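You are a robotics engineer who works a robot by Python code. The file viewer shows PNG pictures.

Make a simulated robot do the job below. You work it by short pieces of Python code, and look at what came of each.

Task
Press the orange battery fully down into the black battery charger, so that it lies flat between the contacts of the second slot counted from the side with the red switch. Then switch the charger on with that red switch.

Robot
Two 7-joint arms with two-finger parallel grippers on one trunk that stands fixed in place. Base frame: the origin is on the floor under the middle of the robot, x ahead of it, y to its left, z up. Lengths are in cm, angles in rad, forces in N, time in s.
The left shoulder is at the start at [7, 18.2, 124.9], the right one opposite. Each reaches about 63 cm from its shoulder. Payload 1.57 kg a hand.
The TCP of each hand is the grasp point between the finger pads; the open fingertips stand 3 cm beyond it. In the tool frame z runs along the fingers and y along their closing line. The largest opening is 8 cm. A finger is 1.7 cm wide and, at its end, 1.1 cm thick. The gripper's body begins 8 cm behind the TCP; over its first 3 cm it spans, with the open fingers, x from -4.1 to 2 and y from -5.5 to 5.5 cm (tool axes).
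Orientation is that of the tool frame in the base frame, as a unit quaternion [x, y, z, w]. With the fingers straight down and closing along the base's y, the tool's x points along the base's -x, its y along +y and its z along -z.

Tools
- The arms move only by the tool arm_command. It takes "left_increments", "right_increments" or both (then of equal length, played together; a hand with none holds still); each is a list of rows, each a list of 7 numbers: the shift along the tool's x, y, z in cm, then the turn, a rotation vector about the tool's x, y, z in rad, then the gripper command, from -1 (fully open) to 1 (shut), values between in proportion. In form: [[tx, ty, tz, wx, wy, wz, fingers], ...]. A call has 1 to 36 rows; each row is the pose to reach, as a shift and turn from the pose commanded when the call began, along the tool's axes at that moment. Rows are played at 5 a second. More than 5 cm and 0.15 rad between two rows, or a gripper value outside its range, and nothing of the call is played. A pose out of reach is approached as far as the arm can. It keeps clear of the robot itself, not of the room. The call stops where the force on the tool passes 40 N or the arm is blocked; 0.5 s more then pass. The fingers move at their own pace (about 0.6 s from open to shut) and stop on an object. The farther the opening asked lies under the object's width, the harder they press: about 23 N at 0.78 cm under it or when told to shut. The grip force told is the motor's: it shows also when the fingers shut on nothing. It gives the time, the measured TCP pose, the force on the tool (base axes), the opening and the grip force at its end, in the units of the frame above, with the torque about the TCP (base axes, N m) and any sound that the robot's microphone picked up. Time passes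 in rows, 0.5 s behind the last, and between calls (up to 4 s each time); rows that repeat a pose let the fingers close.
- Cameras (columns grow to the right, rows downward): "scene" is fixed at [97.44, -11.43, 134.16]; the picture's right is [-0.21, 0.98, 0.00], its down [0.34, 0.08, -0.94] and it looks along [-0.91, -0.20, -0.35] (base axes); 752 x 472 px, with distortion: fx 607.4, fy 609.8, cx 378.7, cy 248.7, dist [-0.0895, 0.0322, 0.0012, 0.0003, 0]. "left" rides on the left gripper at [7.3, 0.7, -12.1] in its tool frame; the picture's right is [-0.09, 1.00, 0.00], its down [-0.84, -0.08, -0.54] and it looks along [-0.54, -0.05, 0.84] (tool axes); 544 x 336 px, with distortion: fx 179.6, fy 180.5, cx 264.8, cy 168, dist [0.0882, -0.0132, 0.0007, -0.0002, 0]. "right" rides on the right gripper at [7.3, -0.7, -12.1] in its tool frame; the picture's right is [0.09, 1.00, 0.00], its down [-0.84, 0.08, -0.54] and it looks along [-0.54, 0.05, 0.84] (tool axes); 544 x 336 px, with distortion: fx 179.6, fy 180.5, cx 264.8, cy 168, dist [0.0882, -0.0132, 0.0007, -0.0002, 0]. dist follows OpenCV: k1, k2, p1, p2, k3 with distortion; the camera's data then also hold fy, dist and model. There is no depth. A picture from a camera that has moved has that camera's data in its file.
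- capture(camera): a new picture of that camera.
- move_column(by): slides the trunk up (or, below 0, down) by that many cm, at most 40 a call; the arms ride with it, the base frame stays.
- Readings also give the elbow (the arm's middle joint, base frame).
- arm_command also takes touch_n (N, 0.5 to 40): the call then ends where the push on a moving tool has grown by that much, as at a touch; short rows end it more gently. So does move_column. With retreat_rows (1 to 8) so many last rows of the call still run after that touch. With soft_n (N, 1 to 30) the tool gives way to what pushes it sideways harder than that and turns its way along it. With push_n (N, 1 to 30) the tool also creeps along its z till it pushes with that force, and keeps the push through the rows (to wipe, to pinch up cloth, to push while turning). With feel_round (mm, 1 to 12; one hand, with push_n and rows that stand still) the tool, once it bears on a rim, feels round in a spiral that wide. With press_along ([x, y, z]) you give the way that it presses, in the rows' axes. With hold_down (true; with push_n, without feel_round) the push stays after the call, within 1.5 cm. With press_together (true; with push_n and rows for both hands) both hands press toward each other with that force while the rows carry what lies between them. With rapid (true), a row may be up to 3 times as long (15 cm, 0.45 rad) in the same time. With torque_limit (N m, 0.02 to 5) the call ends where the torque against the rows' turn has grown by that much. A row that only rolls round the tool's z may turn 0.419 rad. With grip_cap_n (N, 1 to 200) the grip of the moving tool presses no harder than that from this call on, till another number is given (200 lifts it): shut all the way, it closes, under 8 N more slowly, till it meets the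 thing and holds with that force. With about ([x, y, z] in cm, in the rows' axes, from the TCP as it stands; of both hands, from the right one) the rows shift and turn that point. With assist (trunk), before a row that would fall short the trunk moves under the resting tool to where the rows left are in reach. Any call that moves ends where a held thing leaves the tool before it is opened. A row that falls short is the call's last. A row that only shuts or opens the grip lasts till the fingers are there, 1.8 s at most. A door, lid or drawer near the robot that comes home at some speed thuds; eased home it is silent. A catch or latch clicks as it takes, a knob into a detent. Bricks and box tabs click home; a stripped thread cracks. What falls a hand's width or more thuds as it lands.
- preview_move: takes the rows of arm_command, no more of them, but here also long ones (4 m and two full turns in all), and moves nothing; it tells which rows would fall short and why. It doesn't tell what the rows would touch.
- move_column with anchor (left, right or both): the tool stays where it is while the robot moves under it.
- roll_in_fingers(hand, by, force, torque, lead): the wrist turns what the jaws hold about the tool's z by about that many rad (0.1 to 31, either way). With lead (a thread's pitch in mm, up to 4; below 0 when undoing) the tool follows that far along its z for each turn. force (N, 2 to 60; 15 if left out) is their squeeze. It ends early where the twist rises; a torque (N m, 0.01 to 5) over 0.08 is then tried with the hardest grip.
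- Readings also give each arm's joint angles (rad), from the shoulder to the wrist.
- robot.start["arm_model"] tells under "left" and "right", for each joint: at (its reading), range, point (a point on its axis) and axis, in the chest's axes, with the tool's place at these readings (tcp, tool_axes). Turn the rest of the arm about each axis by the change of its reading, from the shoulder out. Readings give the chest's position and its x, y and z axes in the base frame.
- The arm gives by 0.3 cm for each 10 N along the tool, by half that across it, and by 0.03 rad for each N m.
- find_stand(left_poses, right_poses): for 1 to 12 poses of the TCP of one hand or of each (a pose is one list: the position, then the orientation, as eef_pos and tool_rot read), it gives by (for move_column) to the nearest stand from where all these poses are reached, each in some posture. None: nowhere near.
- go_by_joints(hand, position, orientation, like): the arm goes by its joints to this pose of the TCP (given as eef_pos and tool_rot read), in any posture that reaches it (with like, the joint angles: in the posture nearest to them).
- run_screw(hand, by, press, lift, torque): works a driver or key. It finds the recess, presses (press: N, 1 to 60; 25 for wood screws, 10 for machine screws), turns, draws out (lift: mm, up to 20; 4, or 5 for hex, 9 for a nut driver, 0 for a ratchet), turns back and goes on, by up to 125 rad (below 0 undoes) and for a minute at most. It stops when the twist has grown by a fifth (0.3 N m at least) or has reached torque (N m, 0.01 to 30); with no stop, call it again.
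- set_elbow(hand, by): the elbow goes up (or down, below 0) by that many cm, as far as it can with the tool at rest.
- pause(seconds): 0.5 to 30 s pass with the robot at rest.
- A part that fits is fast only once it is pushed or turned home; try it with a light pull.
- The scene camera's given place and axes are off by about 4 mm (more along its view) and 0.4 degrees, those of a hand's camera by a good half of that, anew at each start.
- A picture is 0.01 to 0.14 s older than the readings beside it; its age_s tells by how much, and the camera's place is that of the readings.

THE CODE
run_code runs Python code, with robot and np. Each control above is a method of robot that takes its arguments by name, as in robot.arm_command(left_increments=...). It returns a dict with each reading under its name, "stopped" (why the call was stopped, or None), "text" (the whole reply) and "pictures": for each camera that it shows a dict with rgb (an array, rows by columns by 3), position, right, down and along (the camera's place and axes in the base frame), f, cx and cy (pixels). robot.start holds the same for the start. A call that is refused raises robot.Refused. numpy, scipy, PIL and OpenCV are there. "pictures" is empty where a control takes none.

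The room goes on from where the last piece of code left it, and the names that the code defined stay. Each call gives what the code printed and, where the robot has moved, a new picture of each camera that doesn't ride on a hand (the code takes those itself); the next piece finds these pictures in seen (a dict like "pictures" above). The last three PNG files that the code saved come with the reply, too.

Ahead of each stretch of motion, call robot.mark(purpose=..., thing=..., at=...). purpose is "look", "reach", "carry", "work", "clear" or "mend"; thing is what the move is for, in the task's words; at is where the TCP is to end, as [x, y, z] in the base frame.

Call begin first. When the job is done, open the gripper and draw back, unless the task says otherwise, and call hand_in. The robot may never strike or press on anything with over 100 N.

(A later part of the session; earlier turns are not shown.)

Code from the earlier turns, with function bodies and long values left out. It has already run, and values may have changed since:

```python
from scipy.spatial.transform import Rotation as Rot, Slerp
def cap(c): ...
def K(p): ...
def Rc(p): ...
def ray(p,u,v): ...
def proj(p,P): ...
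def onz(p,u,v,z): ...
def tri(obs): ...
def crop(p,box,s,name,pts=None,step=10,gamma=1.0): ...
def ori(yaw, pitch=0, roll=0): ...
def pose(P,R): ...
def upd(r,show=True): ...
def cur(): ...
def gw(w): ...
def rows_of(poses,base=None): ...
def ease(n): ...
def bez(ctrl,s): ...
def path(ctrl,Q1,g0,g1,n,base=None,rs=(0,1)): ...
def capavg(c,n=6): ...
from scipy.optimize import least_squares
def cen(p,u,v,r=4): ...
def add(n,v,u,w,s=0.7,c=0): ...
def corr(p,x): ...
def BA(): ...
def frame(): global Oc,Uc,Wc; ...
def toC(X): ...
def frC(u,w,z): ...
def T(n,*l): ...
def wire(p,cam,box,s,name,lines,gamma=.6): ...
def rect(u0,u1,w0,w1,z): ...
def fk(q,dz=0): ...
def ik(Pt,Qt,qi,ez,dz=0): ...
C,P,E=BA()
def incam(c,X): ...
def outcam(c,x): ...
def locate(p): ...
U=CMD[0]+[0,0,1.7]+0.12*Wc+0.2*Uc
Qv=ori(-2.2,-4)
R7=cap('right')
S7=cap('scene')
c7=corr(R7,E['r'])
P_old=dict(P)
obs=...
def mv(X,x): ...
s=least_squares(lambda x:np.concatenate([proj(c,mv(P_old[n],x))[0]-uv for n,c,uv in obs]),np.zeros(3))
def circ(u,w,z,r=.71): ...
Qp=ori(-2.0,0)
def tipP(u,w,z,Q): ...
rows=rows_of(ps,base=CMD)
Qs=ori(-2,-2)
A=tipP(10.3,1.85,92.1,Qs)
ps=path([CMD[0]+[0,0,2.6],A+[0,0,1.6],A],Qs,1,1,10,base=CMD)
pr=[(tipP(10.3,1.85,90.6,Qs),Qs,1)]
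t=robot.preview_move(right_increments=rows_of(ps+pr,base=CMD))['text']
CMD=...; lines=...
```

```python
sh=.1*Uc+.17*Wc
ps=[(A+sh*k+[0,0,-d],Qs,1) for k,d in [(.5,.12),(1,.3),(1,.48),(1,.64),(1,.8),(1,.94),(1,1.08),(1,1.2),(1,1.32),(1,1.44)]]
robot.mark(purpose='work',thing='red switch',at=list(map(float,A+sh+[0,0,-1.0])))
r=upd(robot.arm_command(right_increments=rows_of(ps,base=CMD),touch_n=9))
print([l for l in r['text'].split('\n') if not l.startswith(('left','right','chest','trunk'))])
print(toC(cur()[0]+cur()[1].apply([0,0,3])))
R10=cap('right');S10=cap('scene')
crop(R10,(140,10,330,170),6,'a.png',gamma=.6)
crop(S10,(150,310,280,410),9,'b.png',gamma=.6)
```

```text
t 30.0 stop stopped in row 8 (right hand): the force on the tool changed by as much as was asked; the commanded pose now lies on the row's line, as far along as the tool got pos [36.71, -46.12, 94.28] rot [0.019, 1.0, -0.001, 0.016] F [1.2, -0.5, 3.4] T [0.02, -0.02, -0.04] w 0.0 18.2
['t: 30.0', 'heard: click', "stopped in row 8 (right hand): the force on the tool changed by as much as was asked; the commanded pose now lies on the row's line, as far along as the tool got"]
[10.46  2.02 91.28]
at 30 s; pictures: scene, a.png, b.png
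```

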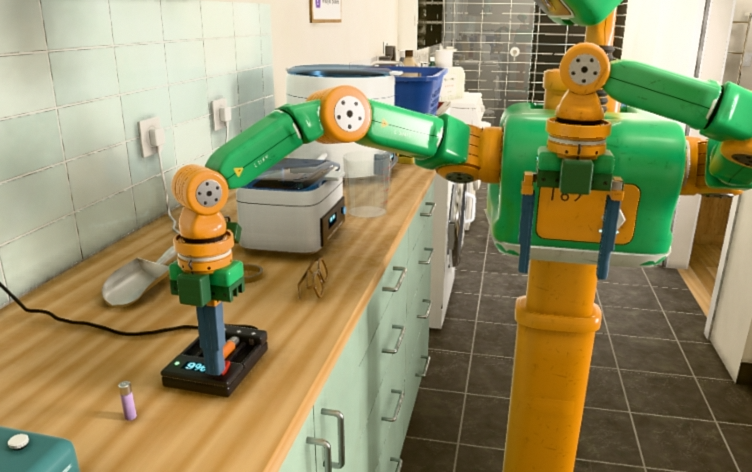

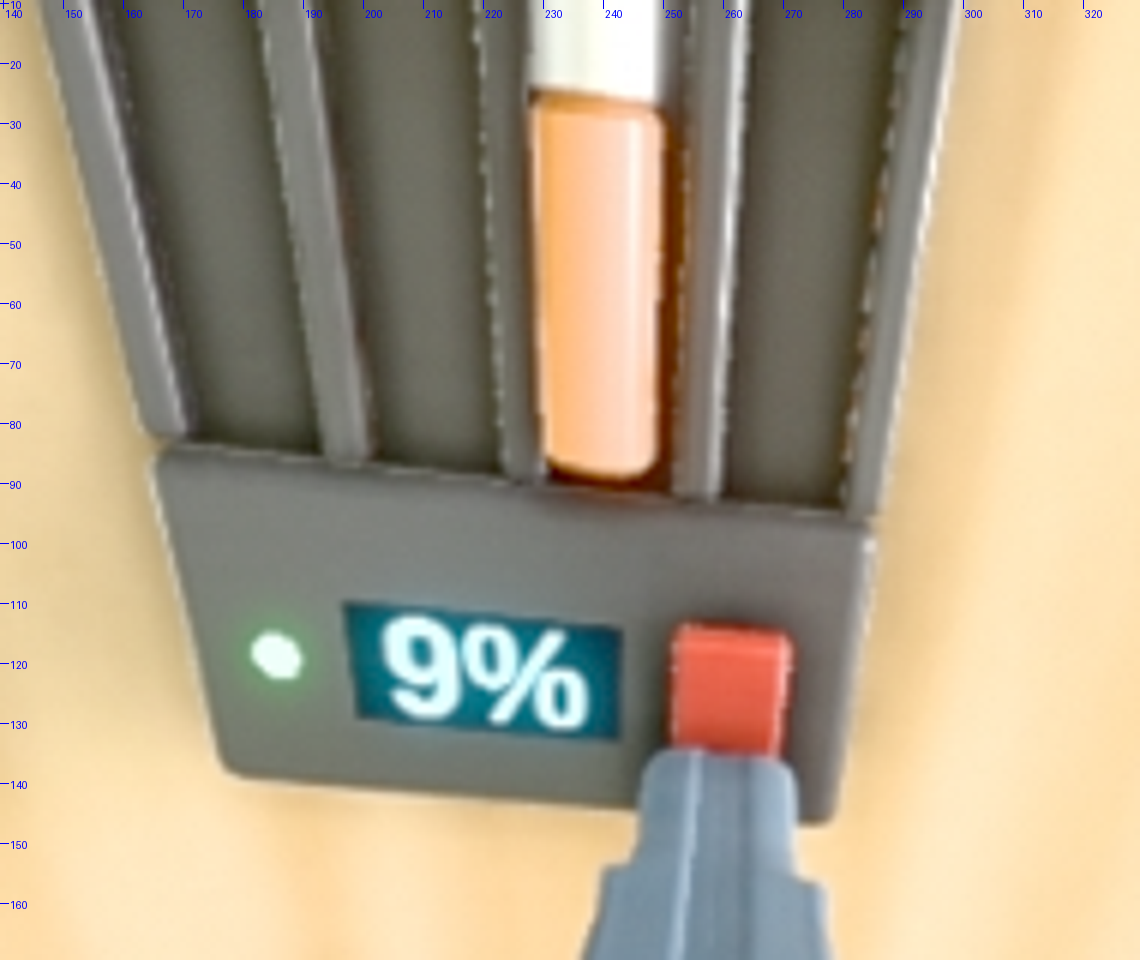

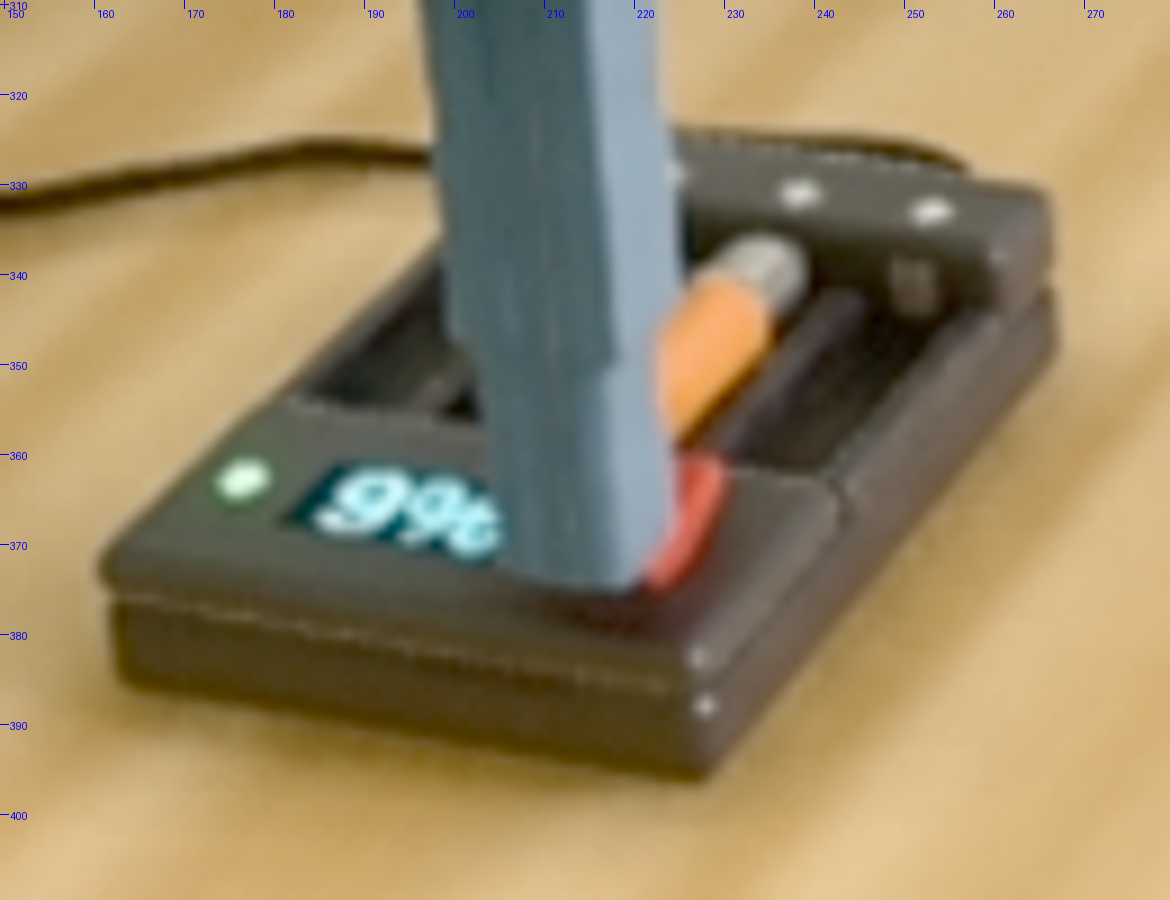

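```python
P0,Q0=cur()
Z=P0+[-4,5,14]
ps=path([P0+[0,0,8],Z],Q0,1,1,11)
ps=[(p_,q_,float(np.clip(1-2*(p_[2]-P0[2]-3)/8,-1,1))) for p_,q_,_ in ps]
rows=rows_of(ps)
t=robot.preview_move(right_increments=rows)['text'];print(t)
if 'every row' in t:
    robot.mark(purpose='clear',thing='red switch',at=list(map(float,Z)))
    r=upd(robot.arm_command(right_increments=rows))
    print([l for l in r['text'].split('\n') if not l.startswith(('left','right','chest','trunk'))])
    R11=cap('right');S11=cap('scene')
    crop(R11,(140,10,290,140),7,'a.png',gamma=.6)
    crop(S11,(110,310,280,440),7,'b.png',gamma=.6)
```

```text
every row is in reach
t 32.6 stop None pos [32.37, -41.17, 108.18] rot [0.018, 1.0, -0.001, 0.019] F [-1.2, -0.9, 0.2] T [0.0, 0.02, 0.01] w 8.01 0.0
['t: 32.6']
at 33 s; pictures: scene, a.png, b.png
```

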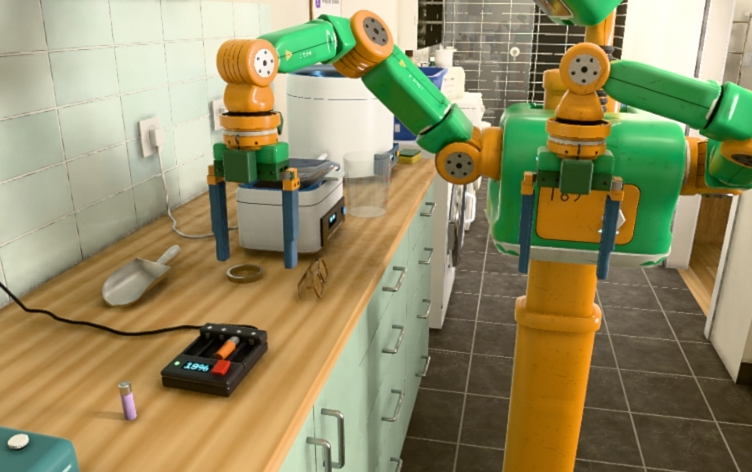

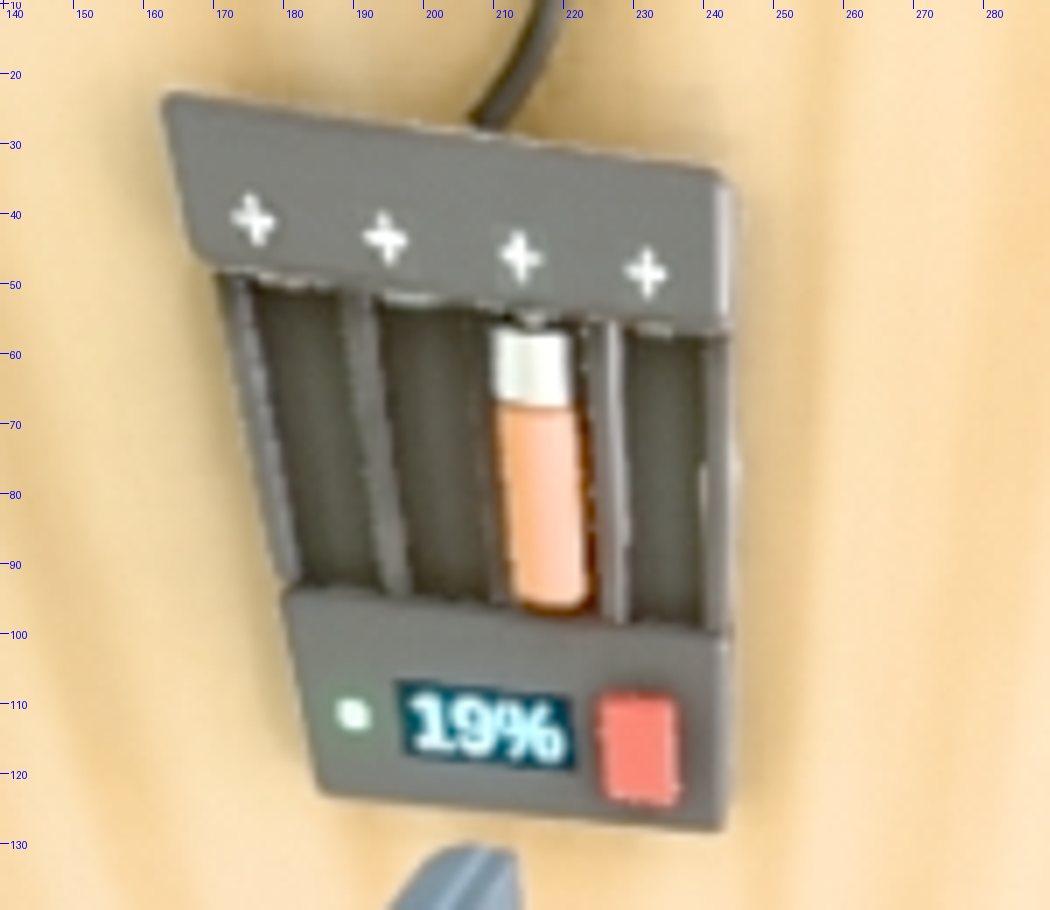

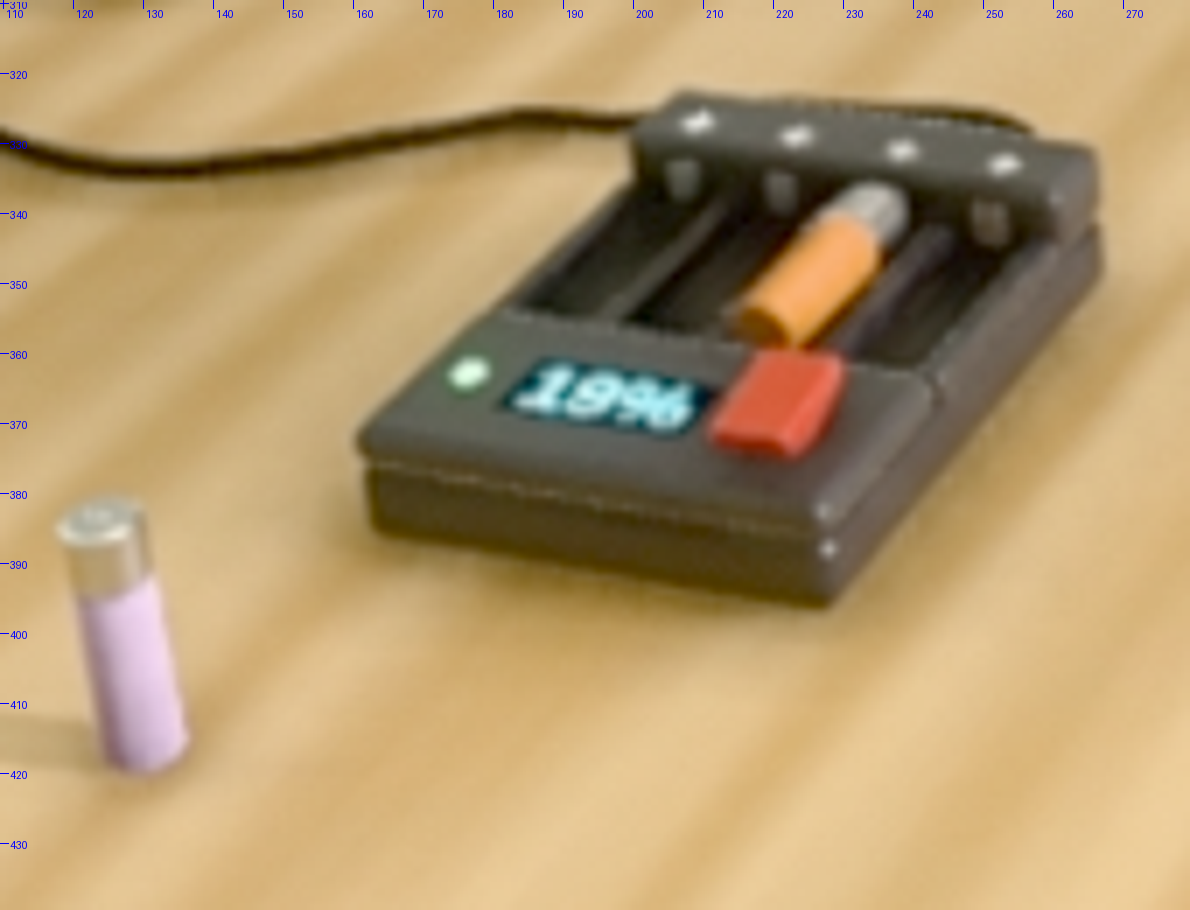

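Request:
hand_in()

```text
Handed in.
```

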